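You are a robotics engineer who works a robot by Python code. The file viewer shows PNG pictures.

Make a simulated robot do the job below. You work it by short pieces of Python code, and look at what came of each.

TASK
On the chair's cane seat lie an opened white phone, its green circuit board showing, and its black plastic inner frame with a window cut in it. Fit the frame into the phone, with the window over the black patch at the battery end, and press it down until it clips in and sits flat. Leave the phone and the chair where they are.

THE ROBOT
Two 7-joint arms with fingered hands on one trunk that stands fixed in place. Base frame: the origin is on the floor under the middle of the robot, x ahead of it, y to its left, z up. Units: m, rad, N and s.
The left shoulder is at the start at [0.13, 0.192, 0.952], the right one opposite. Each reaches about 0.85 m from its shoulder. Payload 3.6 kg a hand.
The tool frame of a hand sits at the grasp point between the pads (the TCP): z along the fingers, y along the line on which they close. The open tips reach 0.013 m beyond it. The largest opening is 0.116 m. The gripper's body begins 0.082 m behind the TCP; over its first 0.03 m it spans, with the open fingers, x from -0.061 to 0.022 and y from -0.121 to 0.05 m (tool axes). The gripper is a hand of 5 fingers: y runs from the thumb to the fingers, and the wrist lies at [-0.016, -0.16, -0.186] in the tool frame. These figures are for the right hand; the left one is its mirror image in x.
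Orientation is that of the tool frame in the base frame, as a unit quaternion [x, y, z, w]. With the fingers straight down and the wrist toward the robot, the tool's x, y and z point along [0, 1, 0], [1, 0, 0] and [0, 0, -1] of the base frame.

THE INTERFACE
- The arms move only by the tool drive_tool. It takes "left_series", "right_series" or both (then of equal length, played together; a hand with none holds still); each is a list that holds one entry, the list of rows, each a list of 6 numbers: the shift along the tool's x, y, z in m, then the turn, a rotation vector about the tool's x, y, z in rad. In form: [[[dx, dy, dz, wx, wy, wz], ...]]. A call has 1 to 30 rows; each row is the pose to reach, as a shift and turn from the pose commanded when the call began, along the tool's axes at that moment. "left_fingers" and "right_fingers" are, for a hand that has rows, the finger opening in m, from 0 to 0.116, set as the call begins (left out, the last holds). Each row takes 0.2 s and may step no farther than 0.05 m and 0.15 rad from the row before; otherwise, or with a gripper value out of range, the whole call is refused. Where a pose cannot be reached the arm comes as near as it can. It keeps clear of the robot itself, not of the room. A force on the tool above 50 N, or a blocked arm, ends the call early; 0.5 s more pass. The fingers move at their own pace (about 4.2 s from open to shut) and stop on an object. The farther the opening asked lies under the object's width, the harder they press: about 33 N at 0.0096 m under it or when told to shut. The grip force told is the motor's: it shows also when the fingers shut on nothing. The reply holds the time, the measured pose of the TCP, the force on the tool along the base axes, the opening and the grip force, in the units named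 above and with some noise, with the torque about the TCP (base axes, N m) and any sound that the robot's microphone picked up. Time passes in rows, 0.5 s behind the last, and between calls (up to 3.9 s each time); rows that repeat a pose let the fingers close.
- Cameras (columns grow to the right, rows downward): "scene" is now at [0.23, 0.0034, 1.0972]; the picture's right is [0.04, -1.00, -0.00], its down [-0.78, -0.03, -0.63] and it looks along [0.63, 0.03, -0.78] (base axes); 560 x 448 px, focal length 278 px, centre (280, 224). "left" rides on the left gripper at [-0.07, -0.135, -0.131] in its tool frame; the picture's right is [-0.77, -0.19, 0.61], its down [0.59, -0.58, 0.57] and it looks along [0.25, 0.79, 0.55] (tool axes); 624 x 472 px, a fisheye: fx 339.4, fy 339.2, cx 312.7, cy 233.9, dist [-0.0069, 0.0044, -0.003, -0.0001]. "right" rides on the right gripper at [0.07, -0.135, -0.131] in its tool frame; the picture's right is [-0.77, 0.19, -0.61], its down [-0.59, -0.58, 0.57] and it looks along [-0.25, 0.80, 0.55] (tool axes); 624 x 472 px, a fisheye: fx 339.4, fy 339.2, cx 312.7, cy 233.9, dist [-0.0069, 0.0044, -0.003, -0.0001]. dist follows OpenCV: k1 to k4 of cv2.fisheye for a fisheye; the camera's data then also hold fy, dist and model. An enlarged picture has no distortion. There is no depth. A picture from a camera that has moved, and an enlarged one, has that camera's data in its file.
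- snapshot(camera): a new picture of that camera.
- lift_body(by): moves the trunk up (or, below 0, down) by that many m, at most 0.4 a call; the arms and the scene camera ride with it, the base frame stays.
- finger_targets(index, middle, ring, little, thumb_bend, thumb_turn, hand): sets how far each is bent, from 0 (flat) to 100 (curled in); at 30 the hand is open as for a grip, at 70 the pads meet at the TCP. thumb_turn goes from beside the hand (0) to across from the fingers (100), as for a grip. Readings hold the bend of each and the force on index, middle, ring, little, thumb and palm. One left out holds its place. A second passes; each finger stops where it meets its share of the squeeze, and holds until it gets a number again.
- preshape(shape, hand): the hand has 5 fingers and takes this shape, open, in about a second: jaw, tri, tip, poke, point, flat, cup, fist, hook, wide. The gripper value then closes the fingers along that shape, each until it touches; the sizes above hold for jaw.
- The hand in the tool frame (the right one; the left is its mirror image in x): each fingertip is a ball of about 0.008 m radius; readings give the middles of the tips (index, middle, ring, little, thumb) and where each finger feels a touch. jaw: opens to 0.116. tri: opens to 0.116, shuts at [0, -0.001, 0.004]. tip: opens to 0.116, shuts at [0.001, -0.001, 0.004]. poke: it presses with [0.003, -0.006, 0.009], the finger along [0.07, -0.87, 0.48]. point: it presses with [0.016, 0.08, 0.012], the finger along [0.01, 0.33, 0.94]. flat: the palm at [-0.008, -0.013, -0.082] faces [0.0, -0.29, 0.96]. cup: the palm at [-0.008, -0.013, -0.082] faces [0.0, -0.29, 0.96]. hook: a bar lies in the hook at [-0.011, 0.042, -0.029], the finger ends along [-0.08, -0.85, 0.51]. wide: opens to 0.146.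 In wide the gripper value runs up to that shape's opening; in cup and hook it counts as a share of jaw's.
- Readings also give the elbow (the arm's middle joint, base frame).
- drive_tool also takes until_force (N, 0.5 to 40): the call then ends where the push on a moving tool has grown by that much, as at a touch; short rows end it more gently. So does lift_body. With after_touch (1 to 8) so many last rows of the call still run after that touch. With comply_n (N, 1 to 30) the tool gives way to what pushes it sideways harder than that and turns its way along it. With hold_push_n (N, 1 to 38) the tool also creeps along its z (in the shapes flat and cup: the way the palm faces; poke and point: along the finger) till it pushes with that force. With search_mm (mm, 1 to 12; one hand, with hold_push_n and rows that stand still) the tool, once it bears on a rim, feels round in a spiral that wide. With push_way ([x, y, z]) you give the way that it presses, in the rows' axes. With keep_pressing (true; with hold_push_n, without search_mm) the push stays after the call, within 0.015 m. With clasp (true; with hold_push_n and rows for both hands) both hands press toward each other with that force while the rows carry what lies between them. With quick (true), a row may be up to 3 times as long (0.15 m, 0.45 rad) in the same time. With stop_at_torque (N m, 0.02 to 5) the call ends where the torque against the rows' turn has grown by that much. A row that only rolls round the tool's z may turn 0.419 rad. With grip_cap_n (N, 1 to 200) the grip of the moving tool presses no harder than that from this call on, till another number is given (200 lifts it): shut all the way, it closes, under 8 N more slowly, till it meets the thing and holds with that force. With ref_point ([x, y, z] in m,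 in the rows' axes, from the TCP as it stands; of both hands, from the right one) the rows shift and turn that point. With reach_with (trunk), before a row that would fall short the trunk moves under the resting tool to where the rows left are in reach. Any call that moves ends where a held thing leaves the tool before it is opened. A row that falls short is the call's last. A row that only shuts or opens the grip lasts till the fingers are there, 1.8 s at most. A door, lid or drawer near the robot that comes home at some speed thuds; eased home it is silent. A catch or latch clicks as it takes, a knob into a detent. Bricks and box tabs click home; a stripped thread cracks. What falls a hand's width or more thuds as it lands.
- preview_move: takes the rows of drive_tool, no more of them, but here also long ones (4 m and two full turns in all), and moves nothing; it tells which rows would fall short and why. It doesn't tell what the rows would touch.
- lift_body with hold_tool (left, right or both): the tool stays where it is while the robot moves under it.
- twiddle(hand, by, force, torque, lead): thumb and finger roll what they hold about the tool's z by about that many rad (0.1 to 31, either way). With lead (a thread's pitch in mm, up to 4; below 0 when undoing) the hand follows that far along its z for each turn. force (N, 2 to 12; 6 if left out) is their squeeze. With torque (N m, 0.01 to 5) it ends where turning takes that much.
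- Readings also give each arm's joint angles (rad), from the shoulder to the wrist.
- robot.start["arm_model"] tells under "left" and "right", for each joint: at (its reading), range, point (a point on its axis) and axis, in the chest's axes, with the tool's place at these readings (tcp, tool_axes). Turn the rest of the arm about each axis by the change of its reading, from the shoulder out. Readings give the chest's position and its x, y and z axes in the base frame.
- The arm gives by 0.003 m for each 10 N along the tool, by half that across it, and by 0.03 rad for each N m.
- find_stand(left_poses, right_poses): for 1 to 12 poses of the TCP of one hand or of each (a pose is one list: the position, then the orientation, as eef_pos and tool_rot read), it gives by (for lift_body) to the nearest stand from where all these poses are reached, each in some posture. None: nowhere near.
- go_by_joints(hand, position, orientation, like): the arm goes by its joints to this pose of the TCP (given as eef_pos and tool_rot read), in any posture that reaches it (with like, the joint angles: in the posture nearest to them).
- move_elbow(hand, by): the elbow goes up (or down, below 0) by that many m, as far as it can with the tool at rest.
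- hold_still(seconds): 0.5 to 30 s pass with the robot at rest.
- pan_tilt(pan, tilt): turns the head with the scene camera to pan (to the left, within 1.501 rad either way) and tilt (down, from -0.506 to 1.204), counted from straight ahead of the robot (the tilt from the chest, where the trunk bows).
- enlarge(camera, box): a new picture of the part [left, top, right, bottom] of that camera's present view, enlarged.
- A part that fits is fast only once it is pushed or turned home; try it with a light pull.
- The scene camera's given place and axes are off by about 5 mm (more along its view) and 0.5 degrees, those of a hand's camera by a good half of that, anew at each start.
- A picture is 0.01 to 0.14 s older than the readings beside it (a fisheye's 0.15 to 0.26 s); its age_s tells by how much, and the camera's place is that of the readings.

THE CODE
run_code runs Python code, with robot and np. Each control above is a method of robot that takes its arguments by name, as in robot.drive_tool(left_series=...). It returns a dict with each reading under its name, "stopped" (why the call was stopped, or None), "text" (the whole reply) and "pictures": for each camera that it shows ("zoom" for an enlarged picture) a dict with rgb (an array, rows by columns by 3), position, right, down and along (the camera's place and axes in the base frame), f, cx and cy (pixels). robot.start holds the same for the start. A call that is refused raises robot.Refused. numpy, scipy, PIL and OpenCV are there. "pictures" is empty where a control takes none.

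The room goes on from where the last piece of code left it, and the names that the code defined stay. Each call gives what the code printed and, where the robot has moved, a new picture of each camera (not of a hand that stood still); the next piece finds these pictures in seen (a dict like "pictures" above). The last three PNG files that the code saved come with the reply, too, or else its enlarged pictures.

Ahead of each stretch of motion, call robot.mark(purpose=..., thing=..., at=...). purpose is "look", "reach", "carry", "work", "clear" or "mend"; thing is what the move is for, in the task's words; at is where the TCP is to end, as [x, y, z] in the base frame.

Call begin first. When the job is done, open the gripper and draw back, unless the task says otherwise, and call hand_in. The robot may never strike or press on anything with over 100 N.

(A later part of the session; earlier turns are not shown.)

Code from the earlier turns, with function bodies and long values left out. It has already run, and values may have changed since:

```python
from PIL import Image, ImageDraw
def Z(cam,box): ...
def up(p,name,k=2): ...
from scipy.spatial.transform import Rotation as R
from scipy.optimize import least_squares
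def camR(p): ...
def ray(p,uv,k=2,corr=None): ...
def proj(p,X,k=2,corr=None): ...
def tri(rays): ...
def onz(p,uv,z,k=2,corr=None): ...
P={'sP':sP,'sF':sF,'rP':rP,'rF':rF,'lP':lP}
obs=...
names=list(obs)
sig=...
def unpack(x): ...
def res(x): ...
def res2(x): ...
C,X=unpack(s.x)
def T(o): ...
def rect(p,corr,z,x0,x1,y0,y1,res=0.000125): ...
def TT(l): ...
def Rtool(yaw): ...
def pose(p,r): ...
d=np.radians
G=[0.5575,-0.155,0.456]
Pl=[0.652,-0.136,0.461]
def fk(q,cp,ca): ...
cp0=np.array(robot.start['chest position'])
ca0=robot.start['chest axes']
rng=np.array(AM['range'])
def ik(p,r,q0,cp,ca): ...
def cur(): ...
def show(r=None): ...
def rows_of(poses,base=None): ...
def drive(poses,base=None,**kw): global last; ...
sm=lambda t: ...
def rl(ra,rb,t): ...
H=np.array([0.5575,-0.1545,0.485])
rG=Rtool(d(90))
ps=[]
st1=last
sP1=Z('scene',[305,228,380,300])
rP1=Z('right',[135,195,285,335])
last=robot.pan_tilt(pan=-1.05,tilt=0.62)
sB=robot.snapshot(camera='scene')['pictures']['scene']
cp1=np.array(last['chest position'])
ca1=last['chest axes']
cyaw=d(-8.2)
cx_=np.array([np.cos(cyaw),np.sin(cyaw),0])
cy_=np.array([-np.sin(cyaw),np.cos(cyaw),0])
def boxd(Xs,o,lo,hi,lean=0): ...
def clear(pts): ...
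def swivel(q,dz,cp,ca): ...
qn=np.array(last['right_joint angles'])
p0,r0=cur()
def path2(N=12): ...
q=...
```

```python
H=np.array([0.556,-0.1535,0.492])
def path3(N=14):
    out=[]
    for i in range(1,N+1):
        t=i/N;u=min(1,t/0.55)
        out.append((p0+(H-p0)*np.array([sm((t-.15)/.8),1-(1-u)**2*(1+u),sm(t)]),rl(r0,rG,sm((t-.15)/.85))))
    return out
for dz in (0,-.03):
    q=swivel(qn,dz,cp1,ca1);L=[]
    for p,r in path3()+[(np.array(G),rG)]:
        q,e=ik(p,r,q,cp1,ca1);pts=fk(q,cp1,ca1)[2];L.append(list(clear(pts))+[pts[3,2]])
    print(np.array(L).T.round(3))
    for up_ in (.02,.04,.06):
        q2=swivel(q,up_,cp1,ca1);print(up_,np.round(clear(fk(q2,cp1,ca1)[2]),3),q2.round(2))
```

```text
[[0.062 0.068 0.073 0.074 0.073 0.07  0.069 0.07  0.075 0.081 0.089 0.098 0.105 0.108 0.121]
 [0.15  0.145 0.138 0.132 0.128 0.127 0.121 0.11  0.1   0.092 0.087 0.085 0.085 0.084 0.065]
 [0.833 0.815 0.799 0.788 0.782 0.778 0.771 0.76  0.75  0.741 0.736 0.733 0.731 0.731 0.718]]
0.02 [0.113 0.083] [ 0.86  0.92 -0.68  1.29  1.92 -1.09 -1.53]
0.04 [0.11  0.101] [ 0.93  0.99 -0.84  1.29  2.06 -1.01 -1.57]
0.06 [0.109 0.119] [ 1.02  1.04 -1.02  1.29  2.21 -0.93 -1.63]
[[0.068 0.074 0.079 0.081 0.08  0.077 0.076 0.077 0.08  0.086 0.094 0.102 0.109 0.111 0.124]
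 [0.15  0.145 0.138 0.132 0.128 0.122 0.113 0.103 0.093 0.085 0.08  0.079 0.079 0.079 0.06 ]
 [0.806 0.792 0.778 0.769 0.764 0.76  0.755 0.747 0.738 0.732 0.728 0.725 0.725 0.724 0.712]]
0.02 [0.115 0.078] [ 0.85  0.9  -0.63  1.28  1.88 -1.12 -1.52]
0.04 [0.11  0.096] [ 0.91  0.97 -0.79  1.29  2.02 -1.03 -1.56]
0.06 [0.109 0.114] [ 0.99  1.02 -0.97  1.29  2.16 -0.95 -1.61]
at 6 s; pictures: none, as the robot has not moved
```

```python
def clr(): 
    pts=fk(last['right_joint angles'],np.array(last['chest position']),last['chest axes'])[2];return np.round(clear(pts),3)
robot.mark(purpose='mend',thing="right forearm off the chair's back",at=list(map(float,cur()[0])))
last=robot.move_elbow(hand='right',by=-0.035);show();print(clr())
if clr()[0]>0.064:
    p0,r0=cur();ps=path3(15)
    robot.mark(purpose='reach',thing='black plastic inner frame',at=list(map(float,H)))
    pv=robot.preview_move(right_series=[rows_of(ps)])['text'];print(pv)
    if pv.startswith('every'):
        drive(ps);show();print(clr())
```

```text
time_s: 6.5
right_eef_pos: [0.5283, -0.2512, 0.6088]
right_tool_rot: [0.463, 0.887, -0.005, 0.0]
right_force: [-0.6, 0.0, 0.2]
right_wrist_torque: [0.02, 0.03, -0.02]
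right_width: 0.1314
right_gripper_force: 0.1
right_shape: wide
right_bend: [26.0, 26.0, 26.0, 25.0, 37.0, 97.0]
right_finger forces: [0.0, 0.1, 0.0, 0.0, 0.0, 0.0]
right_fingertips: [[0.0084, 0.0735, -0.001], [-0.0102, 0.0743, 0.0006], [-0.0287, 0.074, -0.0045], [-0.0438, 0.0713, -0.0237], [0.0001, -0.0746, -0.0001]]
right_joint angles: [0.108, 1.295, 0.063, 2.171, 1.218, -0.695, -0.028]
right_elbow: [0.1493, -0.4911, 0.8202]
trunk travel left (down, up): [-0.112, 0.65]
chest position: [0.1218, -0.0016, 0.9202]
stops so far: 1
[0.065 0.153]
every row is in reach
right fingertips at the last pose, as now bent (base frame): [[0.547, -0.08, 0.492], [0.566, -0.08, 0.492], [0.584, -0.08, 0.497], [0.6, -0.083, 0.516], [0.557, -0.229, 0.492]]
time_s: 9.8
right_eef_pos: [0.544, -0.1569, 0.5323]
right_tool_rot: [0.221, 0.975, -0.004, 0.002]
right_force: [-0.2, -0.6, 0.8]
right_wrist_torque: [-0.02, -0.01, 0.0]
right_width: 0.1314
right_gripper_force: 0.1
right_shape: wide
right_bend: [26.0, 26.0, 26.0, 25.0, 37.0, 97.0]
right_finger forces: [0.1, 0.0, 0.0, 0.0, 0.1, 0.1]
right_fingertips: [[0.0084, 0.0735, -0.001], [-0.0102, 0.0743, 0.0006], [-0.0287, 0.074, -0.0045], [-0.0438, 0.0713, -0.0237], [0.0001, -0.0746, -0.0001]]
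right_joint angles: [0.524, 1.047, -0.328, 1.868, 1.517, -0.867, -0.759]
right_elbow: [0.2305, -0.4431, 0.7427]
right joints allow a turn about the tool's z of: [2.618, -2.793]
the right forearm leant on something, up to 33 N
trunk travel left (down, up): [-0.112, 0.65]
chest position: [0.123, -0.0003, 0.9205]
hardest press of base, trunk or arm so far: 31 N
stops so far: 2
stopped in row 11 (right hand): the arm was blocked; the commanded pose is now the measured one
[0.077 0.101]
at 10 s; hardest press of base, trunk or arm so far: 31 N; pictures: scene, right
```

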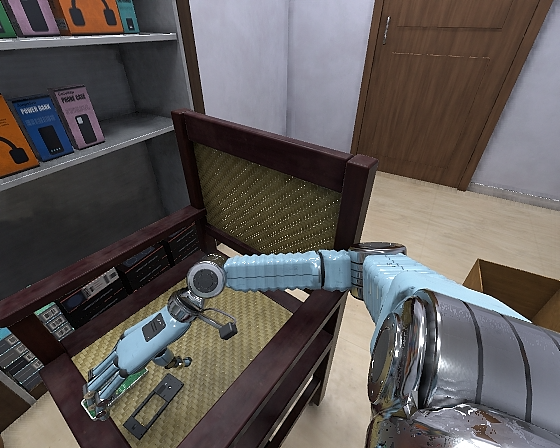

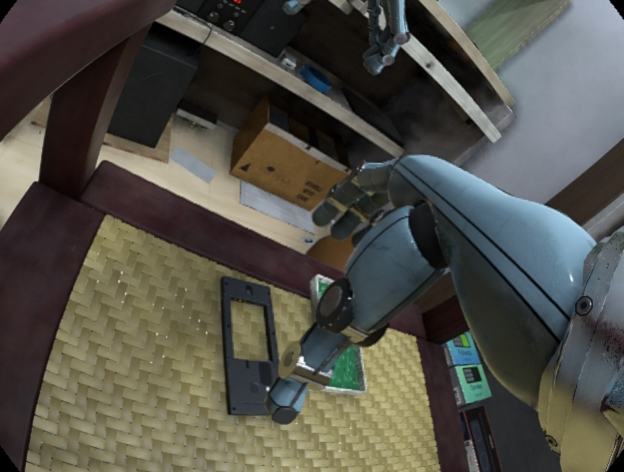

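```python
st2=last
sC=Z('scene',[270,190,430,340]);
def ptsof(r): return fk(r['right_joint angles'],np.array(r['chest position']),r['chest axes'])[2]
def clear(pts,det=False):
    a=pts[5]-pts[4];a/=np.linalg.norm(a)
    Xs=np.vstack([np.linspace(pts[4]-0.092*a,pts[5],30),np.linspace(pts[2],pts[3],10)])
    o=np.array([.2875,-.495,0])
    if det: print([round(boxd(x[None],o,[0,-.045,0],[.52,0,.885],0.1),3) for x in Xs[:16]])
    return boxd(Xs,o,[0,-.045,0],[.52,0,.885],0.1),boxd(Xs,o,[-.005,0,.59],[.055,.5,.625])
for r in (st1,st2): print(ptsof(r)[3:6],clear(ptsof(r),True))
im=Image.fromarray(sC['rgb']).resize((1120,896),Image.BICUBIC);dr=ImageDraw.Draw(im)
for x in ptsof(st2)[3:6]:
    u,v=proj(sC,x,2,C['s']);dr.ellipse([u-4,v-4,u+4,v+4],outline='red')
o=np.array([.2875,-.495,0])
for z in (.62,.68,.74,.8,.885):
    for a in (0,.04):
        u,v=proj(sC,o+cx_*a-cy_*.1*(z-.62)+[0,0,z],2,C['s']);dr.ellipse([u-4,v-4,u+4,v+4],outline='yellow')
im.save('a.png')
sB2=robot.snapshot(camera='scene')['pictures']['scene']
Image.fromarray(np.abs(sB2['rgb'].astype(int)-sB['rgb']).clip(0,60).astype(np.uint8)*4).resize((1120,896)).save('b.png')
```

```text
[np.float64(0.109), np.float64(0.102), np.float64(0.095), np.float64(0.088), np.float64(0.081), np.float64(0.075), np.float64(0.069), np.float64(0.065), np.float64(0.062), np.float64(0.06), np.float64(0.06), np.float64(0.061), np.float64(0.064), np.float64(0.068), np.float64(0.073), np.float64(0.079)]
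[[ 0.1583 -0.499   0.8497]
 [ 0.2473 -0.4689  0.8274]
 [ 0.4045 -0.3555  0.7988]] (np.float64(0.059674742042472355), np.float64(0.17849760343332713))
[np.float64(0.059), np.float64(0.058), np.float64(0.058), np.float64(0.06), np.float64(0.064), np.float64(0.068), np.float64(0.074), np.float64(0.08), np.float64(0.087), np.float64(0.094), np.float64(0.1), np.float64(0.107), np.float64(0.113), np.float64(0.12), np.float64(0.126), np.float64(0.133)]
[[ 0.2307 -0.4438  0.7446]
 [ 0.321  -0.4144  0.7267]
 [ 0.4854 -0.308   0.7229]] (np.float64(0.05777386381322723), np.float64(0.10083318623694305))
at 10 s; hardest press of base, trunk or arm so far: 31 N; pictures: a.png, b.png
```

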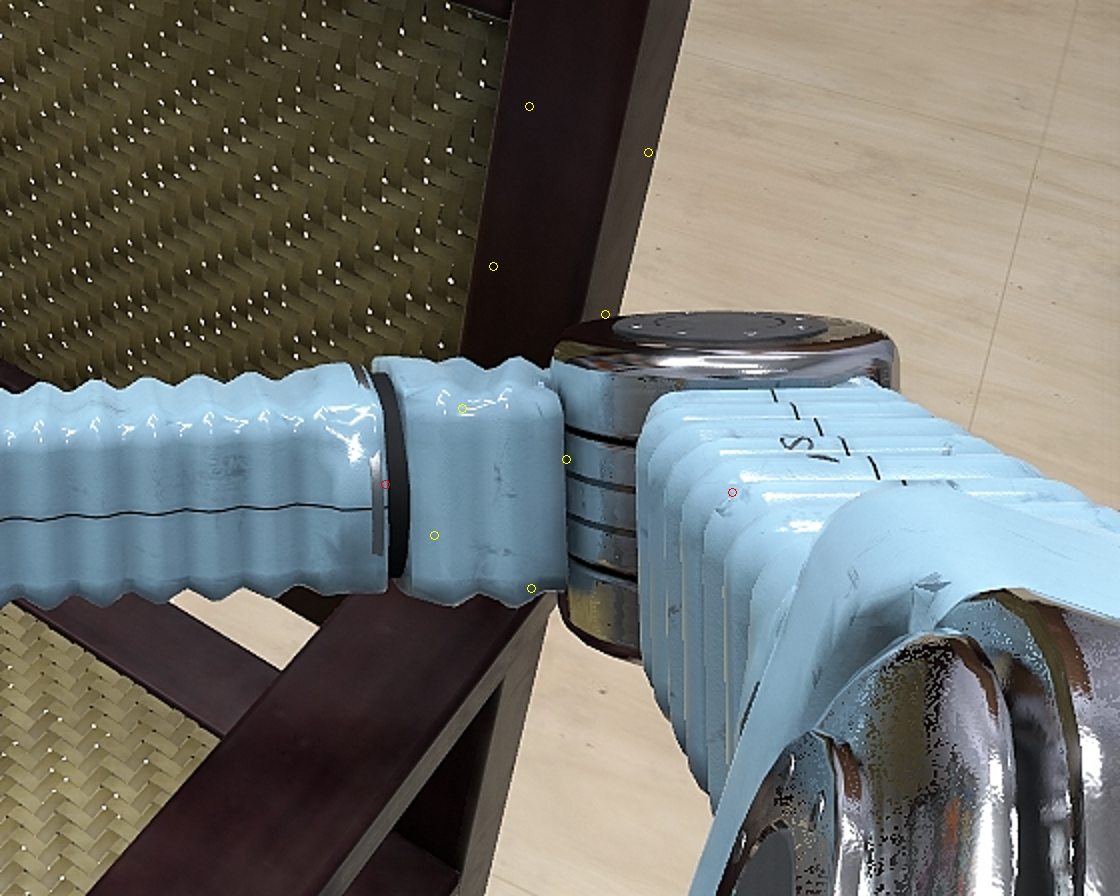

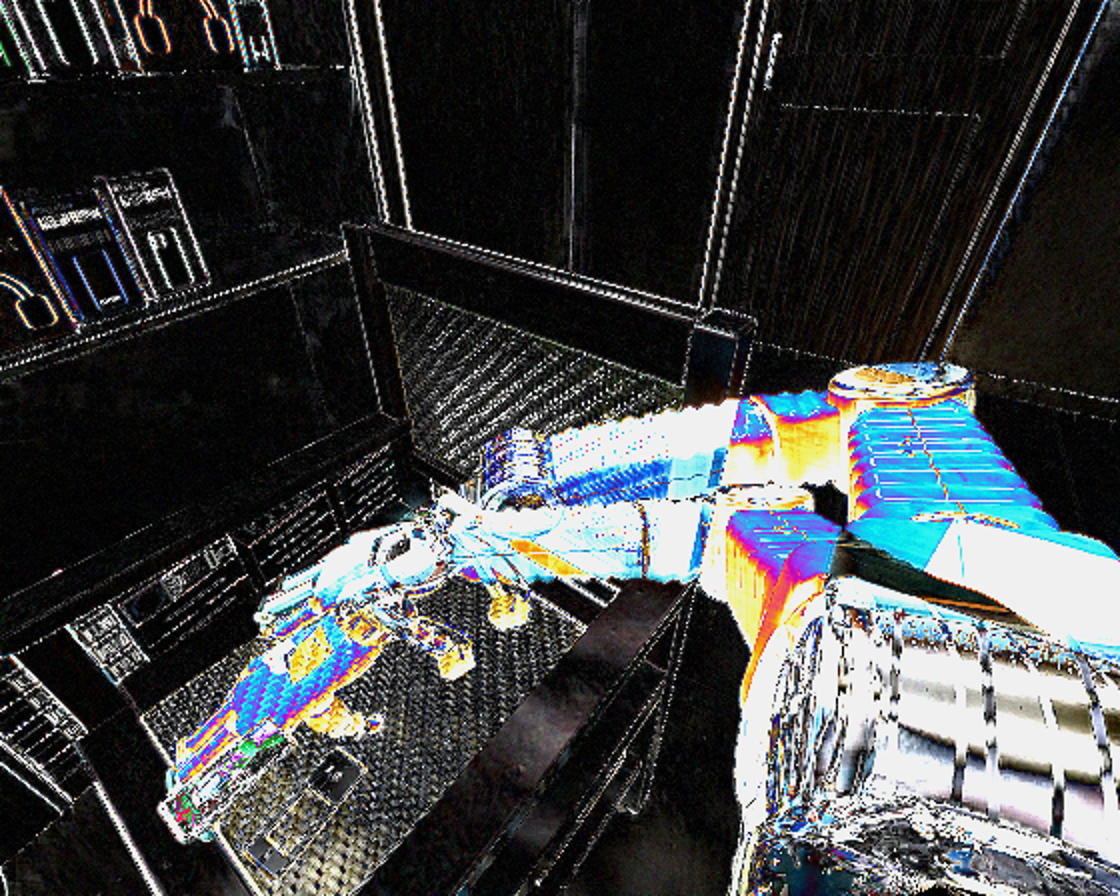

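```python
def chest(dz):  # dz relative to the start height
    t=dz/-0.04;cp=cp0+(cp1-cp0)*t
    Ra=R.from_matrix(np.array(ca0).T);Rb=R.from_matrix(np.array(ca1).T)
    return cp,rl(Ra,Rb,t).as_matrix().T
p0,r0=cur();qn=np.array(last['right_joint angles'])
for dz in (-.04,0,.02):
    q=qn.copy();L=[]
    for z in np.linspace(-.04,dz,4):
        cp,ca=chest(z);q,e=ik(p0,r0,q,cp,ca);pts=fk(q,cp,ca)[2];L.append(list(clear(pts))+[pts[3,2],q[3]])
    seq=[(p0+(H-p0)*t+np.array([0,.03,0])*np.sin(np.pi*t**.7),rl(r0,rG,sm(t))) for t in np.linspace(0,1,9)[1:]]
    for p,r in seq+[(np.array(G),rG),(np.add(G,[.0,0,.02]),rG),(np.add(Pl,[0,0,.02]),Rtool(d(83))),(np.array(Pl),Rtool(d(83)))]:
        q,e=ik(p,r,q,cp,ca);pts=fk(q,cp,ca)[2];L.append(list(clear(pts))+[pts[3,2],q[3]])
    print(dz);print(np.array(L).T.round(3))
rP2=Z('right',[190,265,350,425]);up(rP2,'a.png')
sP2=Z('scene',[70,345,195,445]);up(sP2,'b.png')
```

```text
-0.04
[[0.058 0.058 0.058 0.058 0.061 0.064 0.067 0.072 0.077 0.083 0.087 0.089 0.101 0.094 0.162 0.172]
 [0.098 0.098 0.098 0.098 0.091 0.086 0.082 0.079 0.078 0.077 0.076 0.075 0.057 0.067 0.088 0.083]
 [0.742 0.742 0.742 0.742 0.733 0.729 0.726 0.724 0.723 0.723 0.724 0.724 0.711 0.718 0.732 0.728]
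 [1.848 1.848 1.848 1.848 1.845 1.806 1.746 1.672 1.592 1.514 1.447 1.4   1.281 1.345 0.941 0.853]]
0
[[0.058 0.065 0.072 0.079 0.083 0.086 0.09  0.095 0.101 0.107 0.112 0.115 0.132 0.123 0.213 0.25 ]
 [0.098 0.101 0.104 0.107 0.101 0.097 0.095 0.093 0.093 0.094 0.095 0.094 0.077 0.087 0.13  0.142]
 [0.742 0.748 0.755 0.762 0.755 0.751 0.749 0.748 0.749 0.75  0.751 0.752 0.742 0.747 0.779 0.792]
 [1.848 1.799 1.748 1.695 1.689 1.645 1.58  1.499 1.411 1.323 1.247 1.192 1.036 1.121 0.551 0.249]]
0.02
[[0.058 0.068 0.079 0.09  0.095 0.098 0.103 0.108 0.114 0.121 0.128 0.131 0.153 0.141 0.254 0.254]
 [0.098 0.102 0.107 0.111 0.106 0.102 0.101 0.1   0.101 0.103 0.104 0.104 0.089 0.097 0.162 0.152]
 [0.742 0.751 0.762 0.772 0.766 0.763 0.761 0.761 0.762 0.764 0.766 0.767 0.76  0.764 0.818 0.81 ]
 [1.848 1.774 1.695 1.61  1.602 1.556 1.487 1.402 1.307 1.213 1.128 1.067 0.879 0.983 0.2   0.191]]
at 10 s; hardest press of base, trunk or arm so far: 31 N; pictures: a.png, b.png
```

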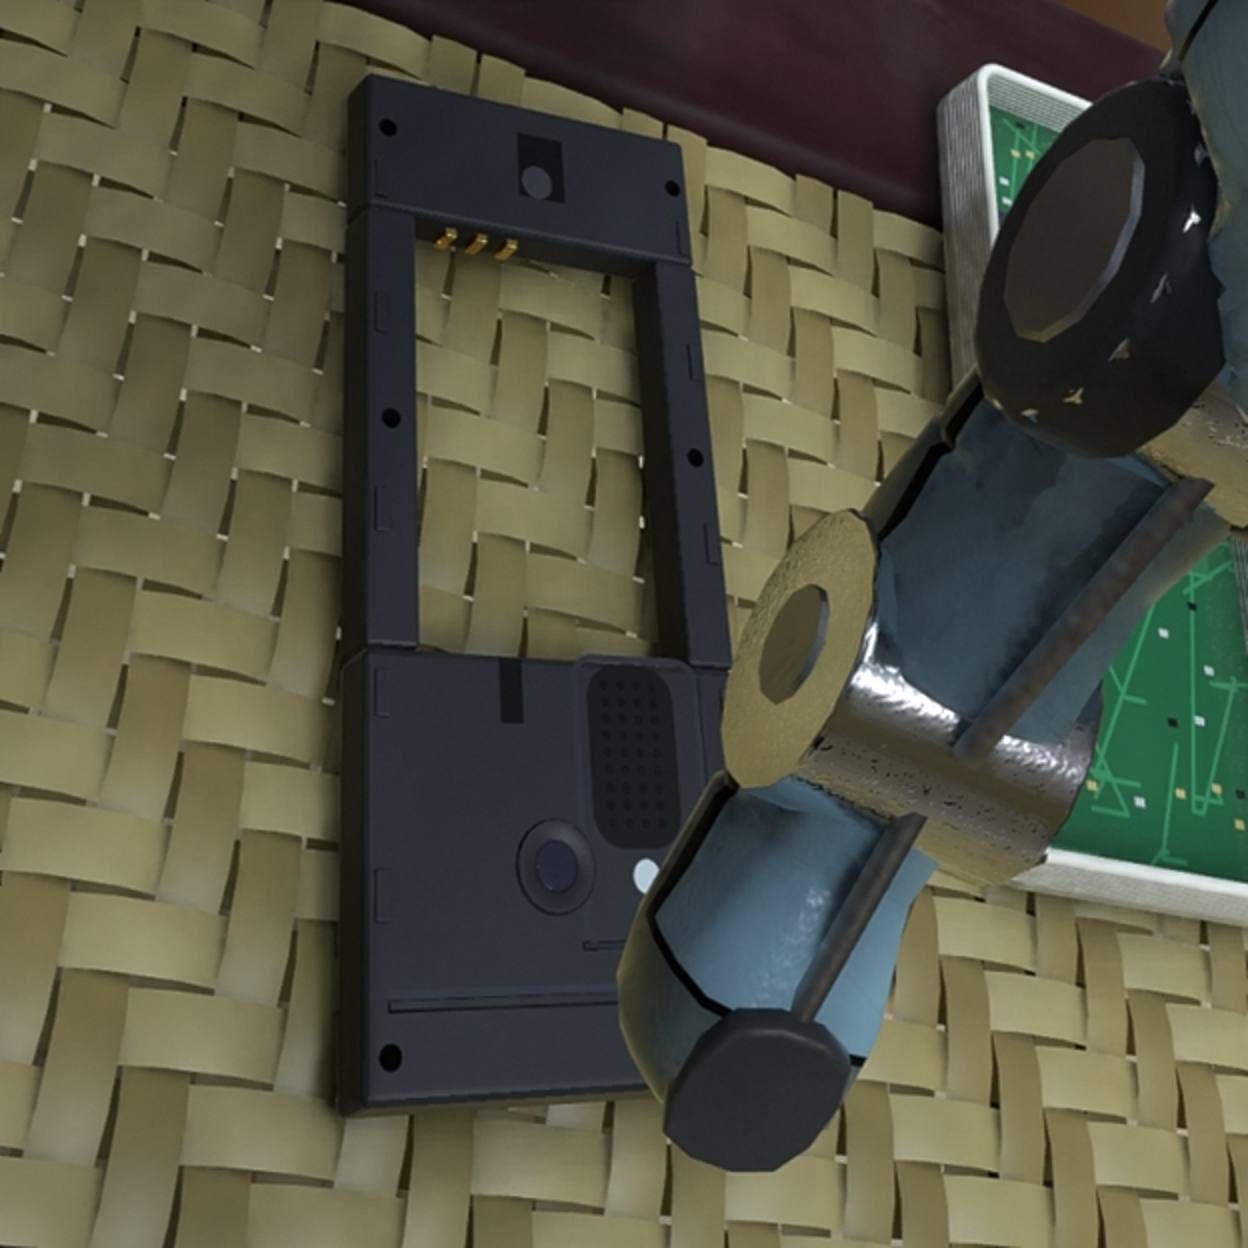

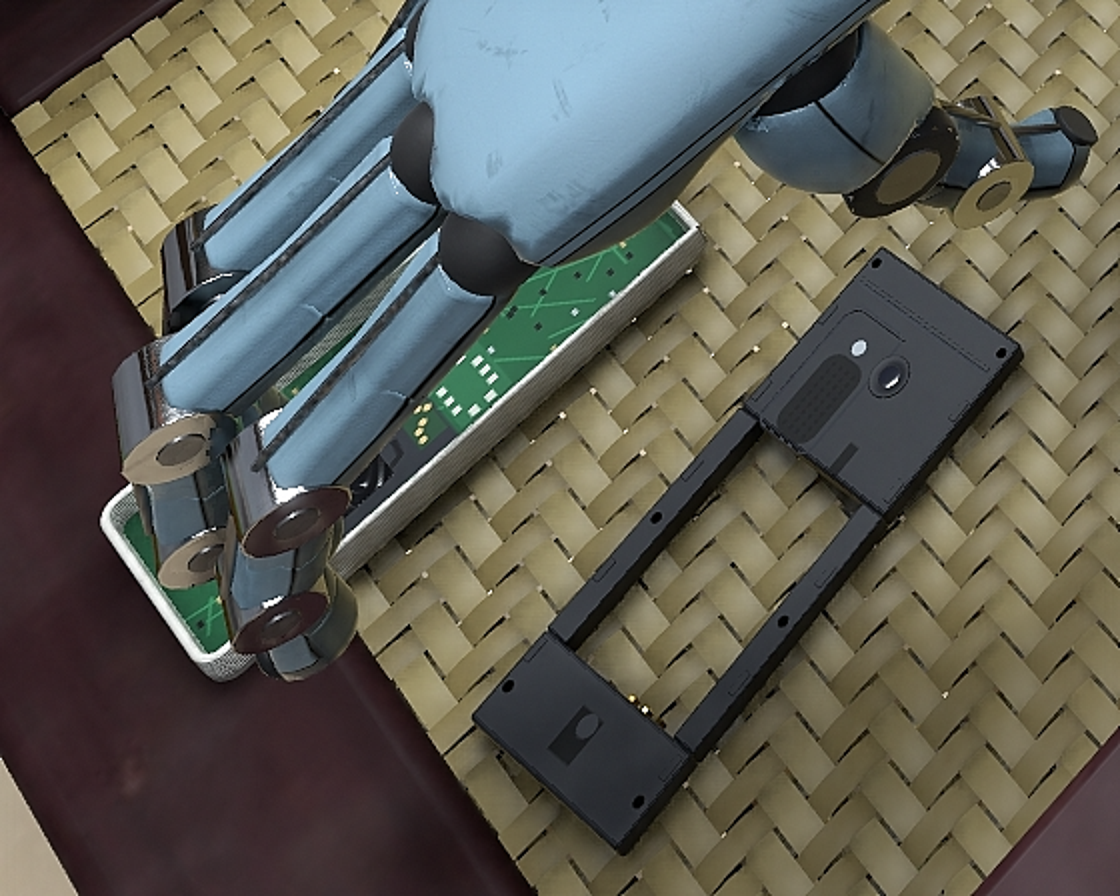

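```python
robot.mark(purpose='mend',thing="right forearm off the chair's back",at=list(map(float,cur()[0])))
last=robot.lift_body(by=0.045,hold_tool='right');show();print(clr())
st3=last
rP3=Z('right',[190,265,350,425]);up(rP3,'a.png')
sP3=Z('scene',[70,345,195,448]);up(sP3,'b.png')
```

```text
time_s: 11.3
right_eef_pos: [0.5428, -0.1575, 0.5314]
right_tool_rot: [0.219, 0.976, -0.005, 0.001]
right_force: [-0.6, -0.9, 0.2]
right_wrist_torque: [-0.01, -0.06, 0.01]
right_width: 0.1314
right_gripper_force: 0.0
right_shape: wide
right_bend: [26.0, 26.0, 26.0, 25.0, 37.0, 97.0]
right_finger forces: [0.0, 0.1, 0.0, 0.0, 0.0, 0.0]
right_fingertips: [[0.0084, 0.0735, -0.001], [-0.0102, 0.0743, 0.0006], [-0.0287, 0.074, -0.0045], [-0.0438, 0.0713, -0.0237], [0.0001, -0.0746, -0.0001]]
right_joint angles: [0.527, 0.934, -0.414, 1.684, 1.525, -0.853, -0.904]
right_elbow: [0.2231, -0.4217, 0.764]
trunk travel left (down, up): [-0.157, 0.605]
chest position: [0.1041, 0.0003, 0.9644]
hardest press of base, trunk or arm so far: 31 N
stops so far: 2
[0.083 0.109]
at 11 s; hardest press of base, trunk or arm so far: 31 N; pictures: scene, left, a.png, b.png
```

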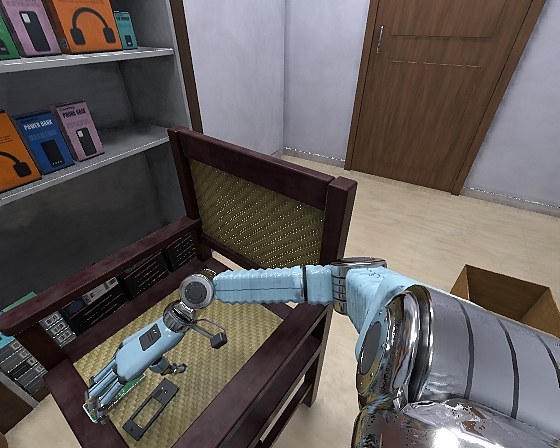

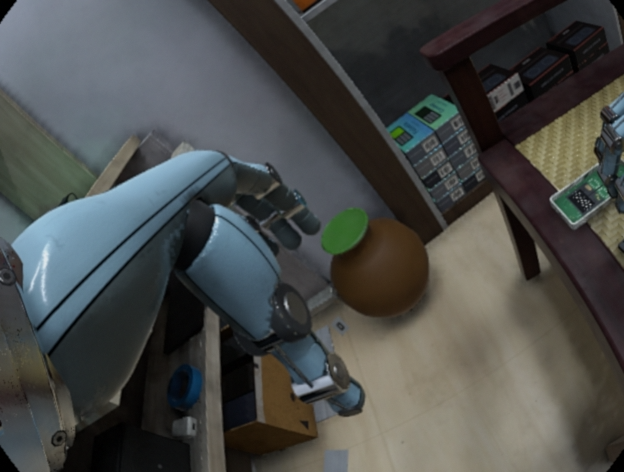

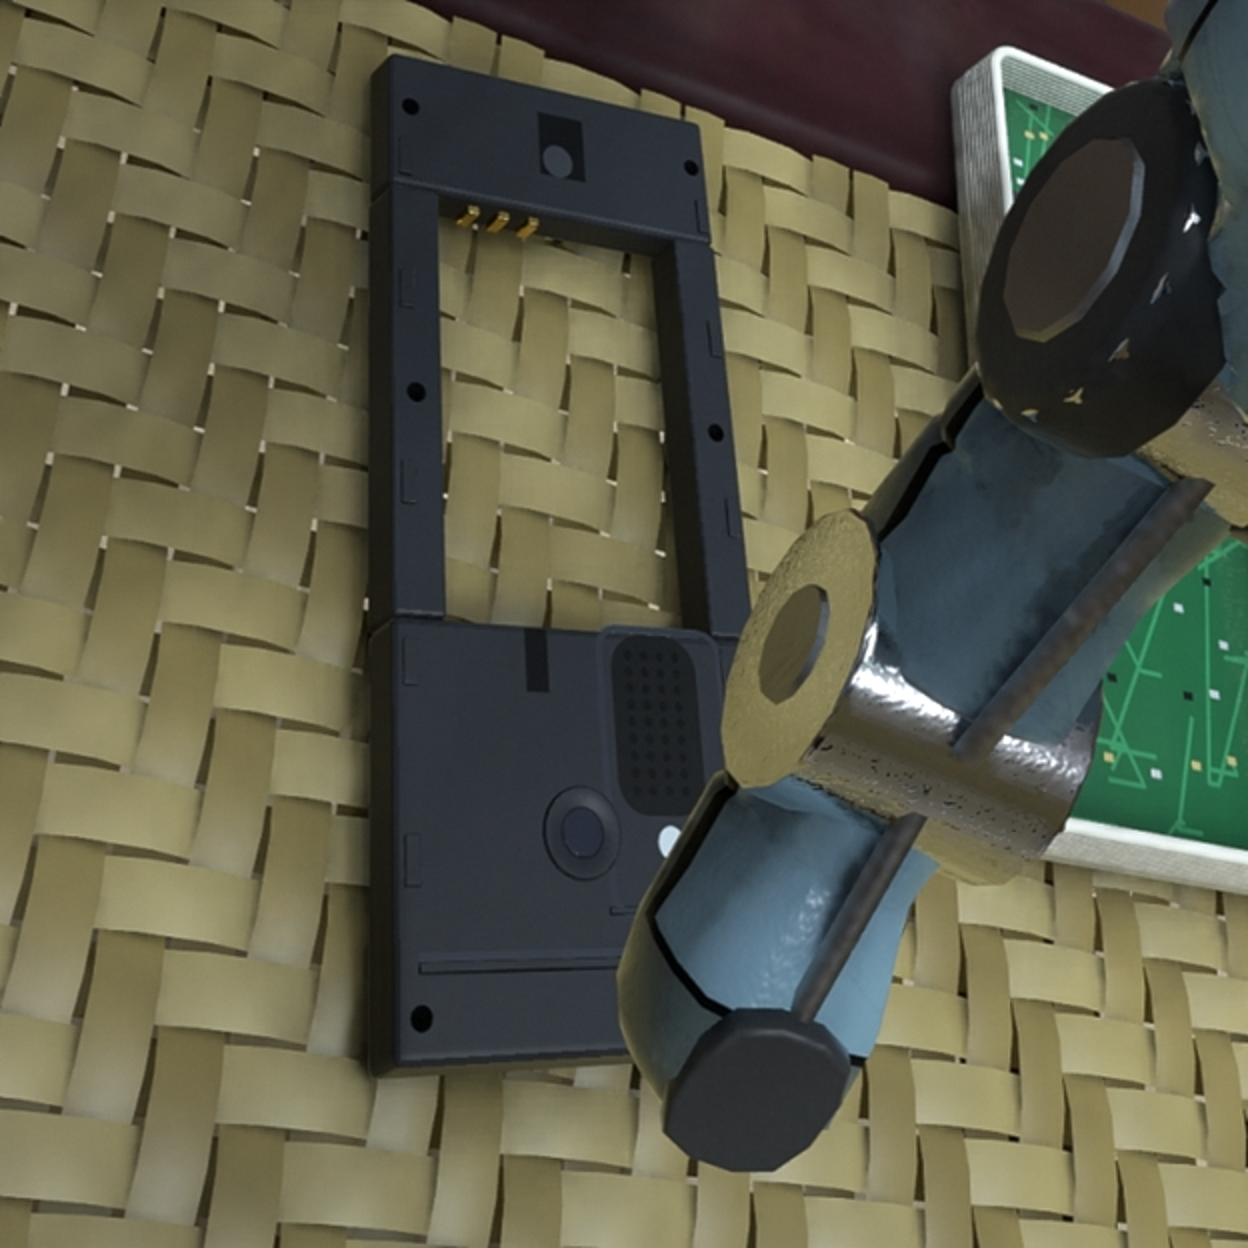

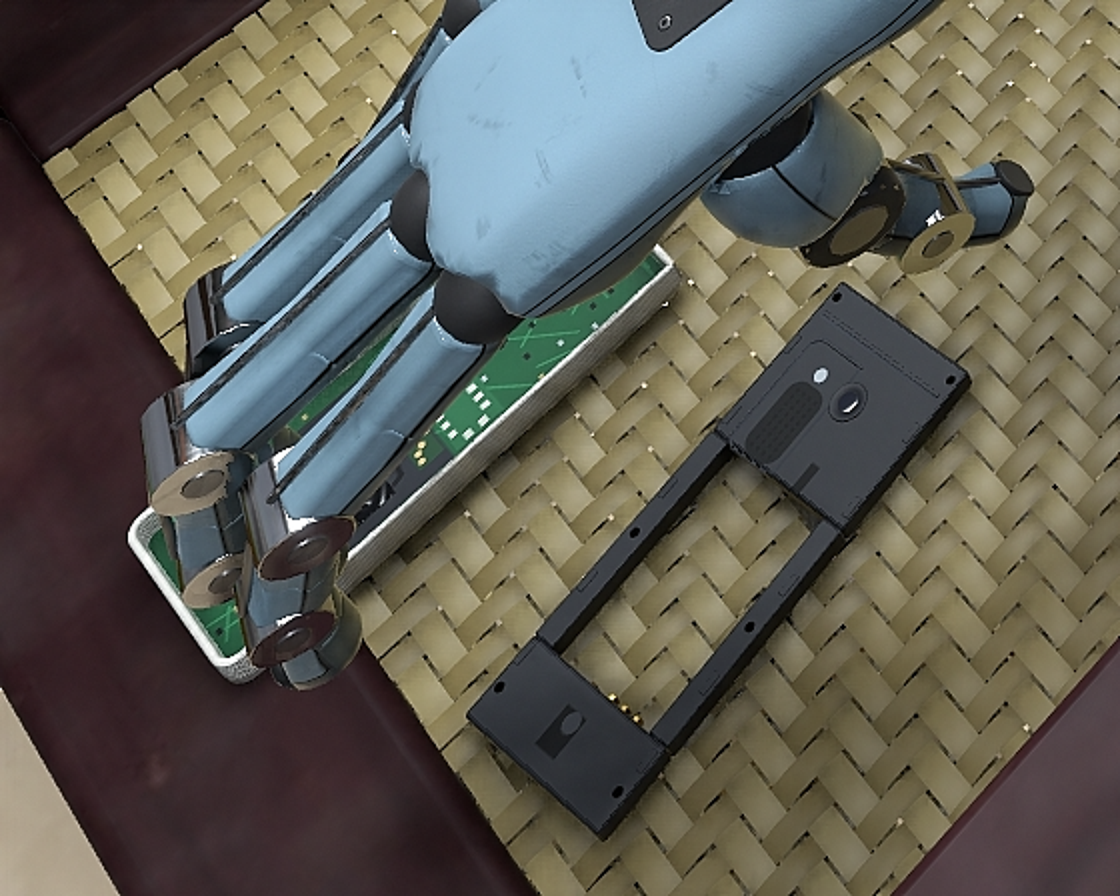

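```python
P.update(rP1=rP1,sP1=sP1,rP2=rP2,sP2=sP2,rP3=rP3,sP3=sP3)
def add(view,dd):
    for n,uv in dd.items(): obs.setdefault(n,{})[view]=uv
add('rP1',dict(h1=(458,353),h2=(564,565),h3=(763,954),h4=(175,393),h5=(288,628),h6=(490,1062),fl=(642,878),b0=(948,521),b1=(1126,675),b2=(1105,675),b3=(978,690),b4=(865,258),b5=(775,206),b6=(761,210),b7=(978,350),b8=(959,300),b9=(915,608),b10=(1006,558)))
add('sP1',dict(h1=(364,582),h2=(559,591),h3=(891,603),h4=(377,782),h5=(580,790),h6=(926,806),fl=(817,654)))
add('rP2',dict(h1=(672,188),h2=(695,457),h4=(388,127),h5=(391,417),h6=(390,1057),b3=(1092,786),b2=(1240,824),b10=(1163,633)))
add('sP2',dict(h1=(508,686),h2=(656,518),h3=(877,263),h4=(638,802),h5=(783,621),h6=(1001,353),fl=(859,347)))
add('rP3',dict(h1=(691,168),h2=(715,432),h4=(410,106),h5=(416,391),h6=(421,1018),b3=(1109,757),b10=(1178,608),b5=(1043,135),b6=(1029,134)))
add('sP3',dict(h1=(499,687),h2=(634,532),h3=(837,297),h4=(617,792),h5=(750,627),h6=(951,380),fl=(821,375)))
def BA(loose={}):
    names=list(obs);views=sorted({v for o in obs.values() for v in o});nv=len(views)
    def un(x):
        C={'s':x[:6],'r':x[6:12],'l':x[12:18]};V=dict(zip(views,x[18:18+6*nv].reshape(-1,6)));return C,V,dict(zip(names,x[18+6*nv:].reshape(-1,3)))
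    def f(x):
        C,V,Xx=un(x);r=[C[c]/sig[c] for c in 'srl']+[V[v]/(np.array([.0003]*3+[.001]*3)*loose.get(v,1)) for v in views]
        for v in views:
            ns=[n for n in names if v in obs[n]]
            r.append((proj(P[v],np.array([Xx[n] for n in ns]),2,C[v[0]]+V[v])-np.array([obs[n][v] for n in ns])-.5).ravel()/0.7)
        zb=np.array([Xx[n][2] for n in names if n[0]=='b']);zh=np.array([Xx[n][2] for n in names if n[0]=='h'])
        return np.concatenate(r+[(zb-zb.mean())/.0001,(zh-zh.mean())/.0001])
    s=least_squares(f,np.r_[np.zeros(18+6*nv),np.concatenate([X[n] for n in names])],x_scale=.001)
    sd=np.sqrt(np.diag(np.linalg.inv(s.jac.T@s.jac)));print('cost',s.cost,len(s.fun)-len(s.x),'sd',sd[-3:],sd[6:12])
    return un(s.x)
C,V,X=BA({'rP1':4,'rP2':4,'rP3':2,'sP2':2,'sP1':2})
print(C)
for v in V: print(v,V[v])
for n in X: print(n,X[n])
def TV(o):
    Xx,e=tri([ray(P[c],np.array(uv)+.5,2,C[c[0]]+V[c]) for c,uv in o.items()]);return Xx,np.array(e)*1000
print(TV({'sF':(993,630),'rF':(983,897),'rP1':(468,1111),'rP3':(370,1077)}))
print(TV({'sP':(944,622),'rP':(936,990),'rP1':(953,753)}))
```

```text
cost 64.40708539492282 173 sd [0.001  0.0008 0.0019] [0.001  0.0011 0.0011 0.0019 0.0021 0.0014]
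{'s': array([ 0.002 , -0.0029, -0.0132, -0.0132,  0.0039, -0.0015]), 'r': array([-0.001 ,  0.0018, -0.0048, -0.0018,  0.0034, -0.0013]), 'l': array([-0.0035,  0.0027,  0.0033, -0.0021,  0.0064, -0.0061])}
lP [-0.0001  0.0001  0.     -0.0001  0.0004 -0.0004]
rF [ 0.0002  0.     -0.0002  0.0004 -0.0002 -0.0009]
rP [ 0.     -0.     -0.      0.0004  0.0001 -0.0006]
rP1 [ 0.0009  0.0022 -0.0006 -0.002   0.0005  0.0012]
rP2 [ 0.0006 -0.0015  0.0033  0.0011  0.0017  0.0021]
rP3 [-0.0014 -0.0001 -0.0001 -0.0034  0.0003  0.0045]
sF [ 0.0002 -0.      0.0001  0.0002  0.0003 -0.0015]
sP [ 0.0001 -0.0001 -0.0002  0.0003  0.0007 -0.0003]
sP1 [ 0.0003  0.      0.0007  0.     -0.0001 -0.0015]
sP2 [-0.0003  0.0001 -0.0001 -0.0012 -0.0004  0.0026]
sP3 [-0.0002  0.     -0.0001 -0.0006 -0.0008  0.0014]
b0 [ 0.6491 -0.1498  0.4435]
b1 [ 0.6678 -0.1861  0.4435]
b2 [ 0.6635 -0.1848  0.4436]
b3 [ 0.637  -0.1803  0.4435]
b4 [ 0.6622 -0.0956  0.4436]
b5 [ 0.6492 -0.0826  0.4437]
b6 [ 0.6459 -0.0832  0.4437]
b7 [ 0.6757 -0.1182  0.4436]
b8 [ 0.6777 -0.1073  0.4437]
b9 [ 0.6334 -0.1636  0.4436]
b10 [ 0.6565 -0.1591  0.4436]
h1 [ 0.5776 -0.1038  0.4445]
h2 [ 0.5774 -0.1425  0.4445]
h3 [ 0.5778 -0.2084  0.4446]
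h4 [ 0.5348 -0.1038  0.4445]
h5 [ 0.5351 -0.1426  0.4446]
h6 [ 0.5349 -0.2084  0.4446]
fl [ 0.5657 -0.192   0.445 ]
(array([ 0.5321, -0.2123,  0.4397]), array([0.2739, 0.2606, 0.2634, 0.1843]))
(array([ 0.6199, -0.1912,  0.4506]), array([0.1058, 0.0559, 0.1457]))
at 11 s; hardest press of base, trunk or arm so far: 31 N; pictures: none, as the robot has not moved
```

```python
def simclear(ps):
    q=np.array(last['right_joint angles']);cp=np.array(last['chest position']);ca=last['chest axes'];L=[]
    for p,r in ps:
        q,e=ik(np.array(p),r,q,cp,ca);pts=fk(q,cp,ca)[2];L.append(list(clear(pts))+[pts[3,2],q[3],e])
    return np.array(L)
H=np.array([0.5558,-0.154,0.466]);p0,r0=cur()
ps=[(p0+(H-p0)*sm(t)+np.array([0,.008,0])*np.sin(np.pi*t),rl(r0,rG,sm(t/.95))) for t in np.linspace(0,1,11)[1:]]
L=simclear(ps+[(H-[0,0,.015],rG)]);print(L.T.round(3))
if L[:,0].min()>0.078 and L[:,1].min()>0.07:
    robot.mark(purpose='reach',thing='black plastic inner frame',at=[0.5558,-0.154,0.452])
    drive(ps,right_fingers=0.123);show();print(clr());cmd=ps[-1]
    rP4=Z('right',[230,190,470,430]);up(rP4,'a.png')
    sP4=Z('scene',[90,350,205,448]);up(sP4,'b.png')
    lP4=Z('left',[540,170,624,290]);up(lP4,'c.png')
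```

```text
[[0.084 0.085 0.088 0.092 0.099 0.108 0.117 0.126 0.132 0.133 0.141]
 [0.106 0.103 0.099 0.094 0.09  0.087 0.085 0.085 0.084 0.084 0.077]
 [0.764 0.761 0.758 0.754 0.751 0.749 0.749 0.748 0.749 0.749 0.745]
 [1.655 1.617 1.556 1.479 1.39  1.295 1.202 1.122 1.067 1.049 0.979]
 [0.    0.    0.    0.    0.    0.    0.    0.    0.    0.    0.   ]]
time_s: 14.1
right_eef_pos: [0.5571, -0.1545, 0.467]
right_tool_rot: [0.001, 1.0, 0.002, 0.003]
right_force: [0.9, 0.4, 0.7]
right_wrist_torque: [-0.02, -0.02, 0.03]
right_width: 0.1239
right_gripper_force: 0.1
right_shape: wide
right_bend: [28.0, 29.0, 28.0, 29.0, 36.0, 97.0]
right_finger forces: [0.1, 0.0, 0.1, 0.1, 0.1, 0.0]
right_fingertips: [[0.0091, 0.07, 0.0024], [-0.0102, 0.0684, 0.0024], [-0.0281, 0.0703, -0.0015], [-0.0443, 0.0674, -0.0202], [0.0004, -0.0698, 0.003]]
right_joint angles: [0.791, 0.721, -0.501, 1.08, 1.74, -1.213, -1.625]
right_elbow: [0.2968, -0.3541, 0.7457]
right joints allow a turn about the tool's z of: [1.92, -0.524]
trunk travel left (down, up): [-0.157, 0.605]
chest position: [0.1041, 0.0003, 0.9645]
hardest press of base, trunk or arm so far: 31 N
stops so far: 2
[0.129 0.084]
at 14 s; hardest press of base, trunk or arm so far: 31 N; pictures: scene, right, a.png, b.png, c.png
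```

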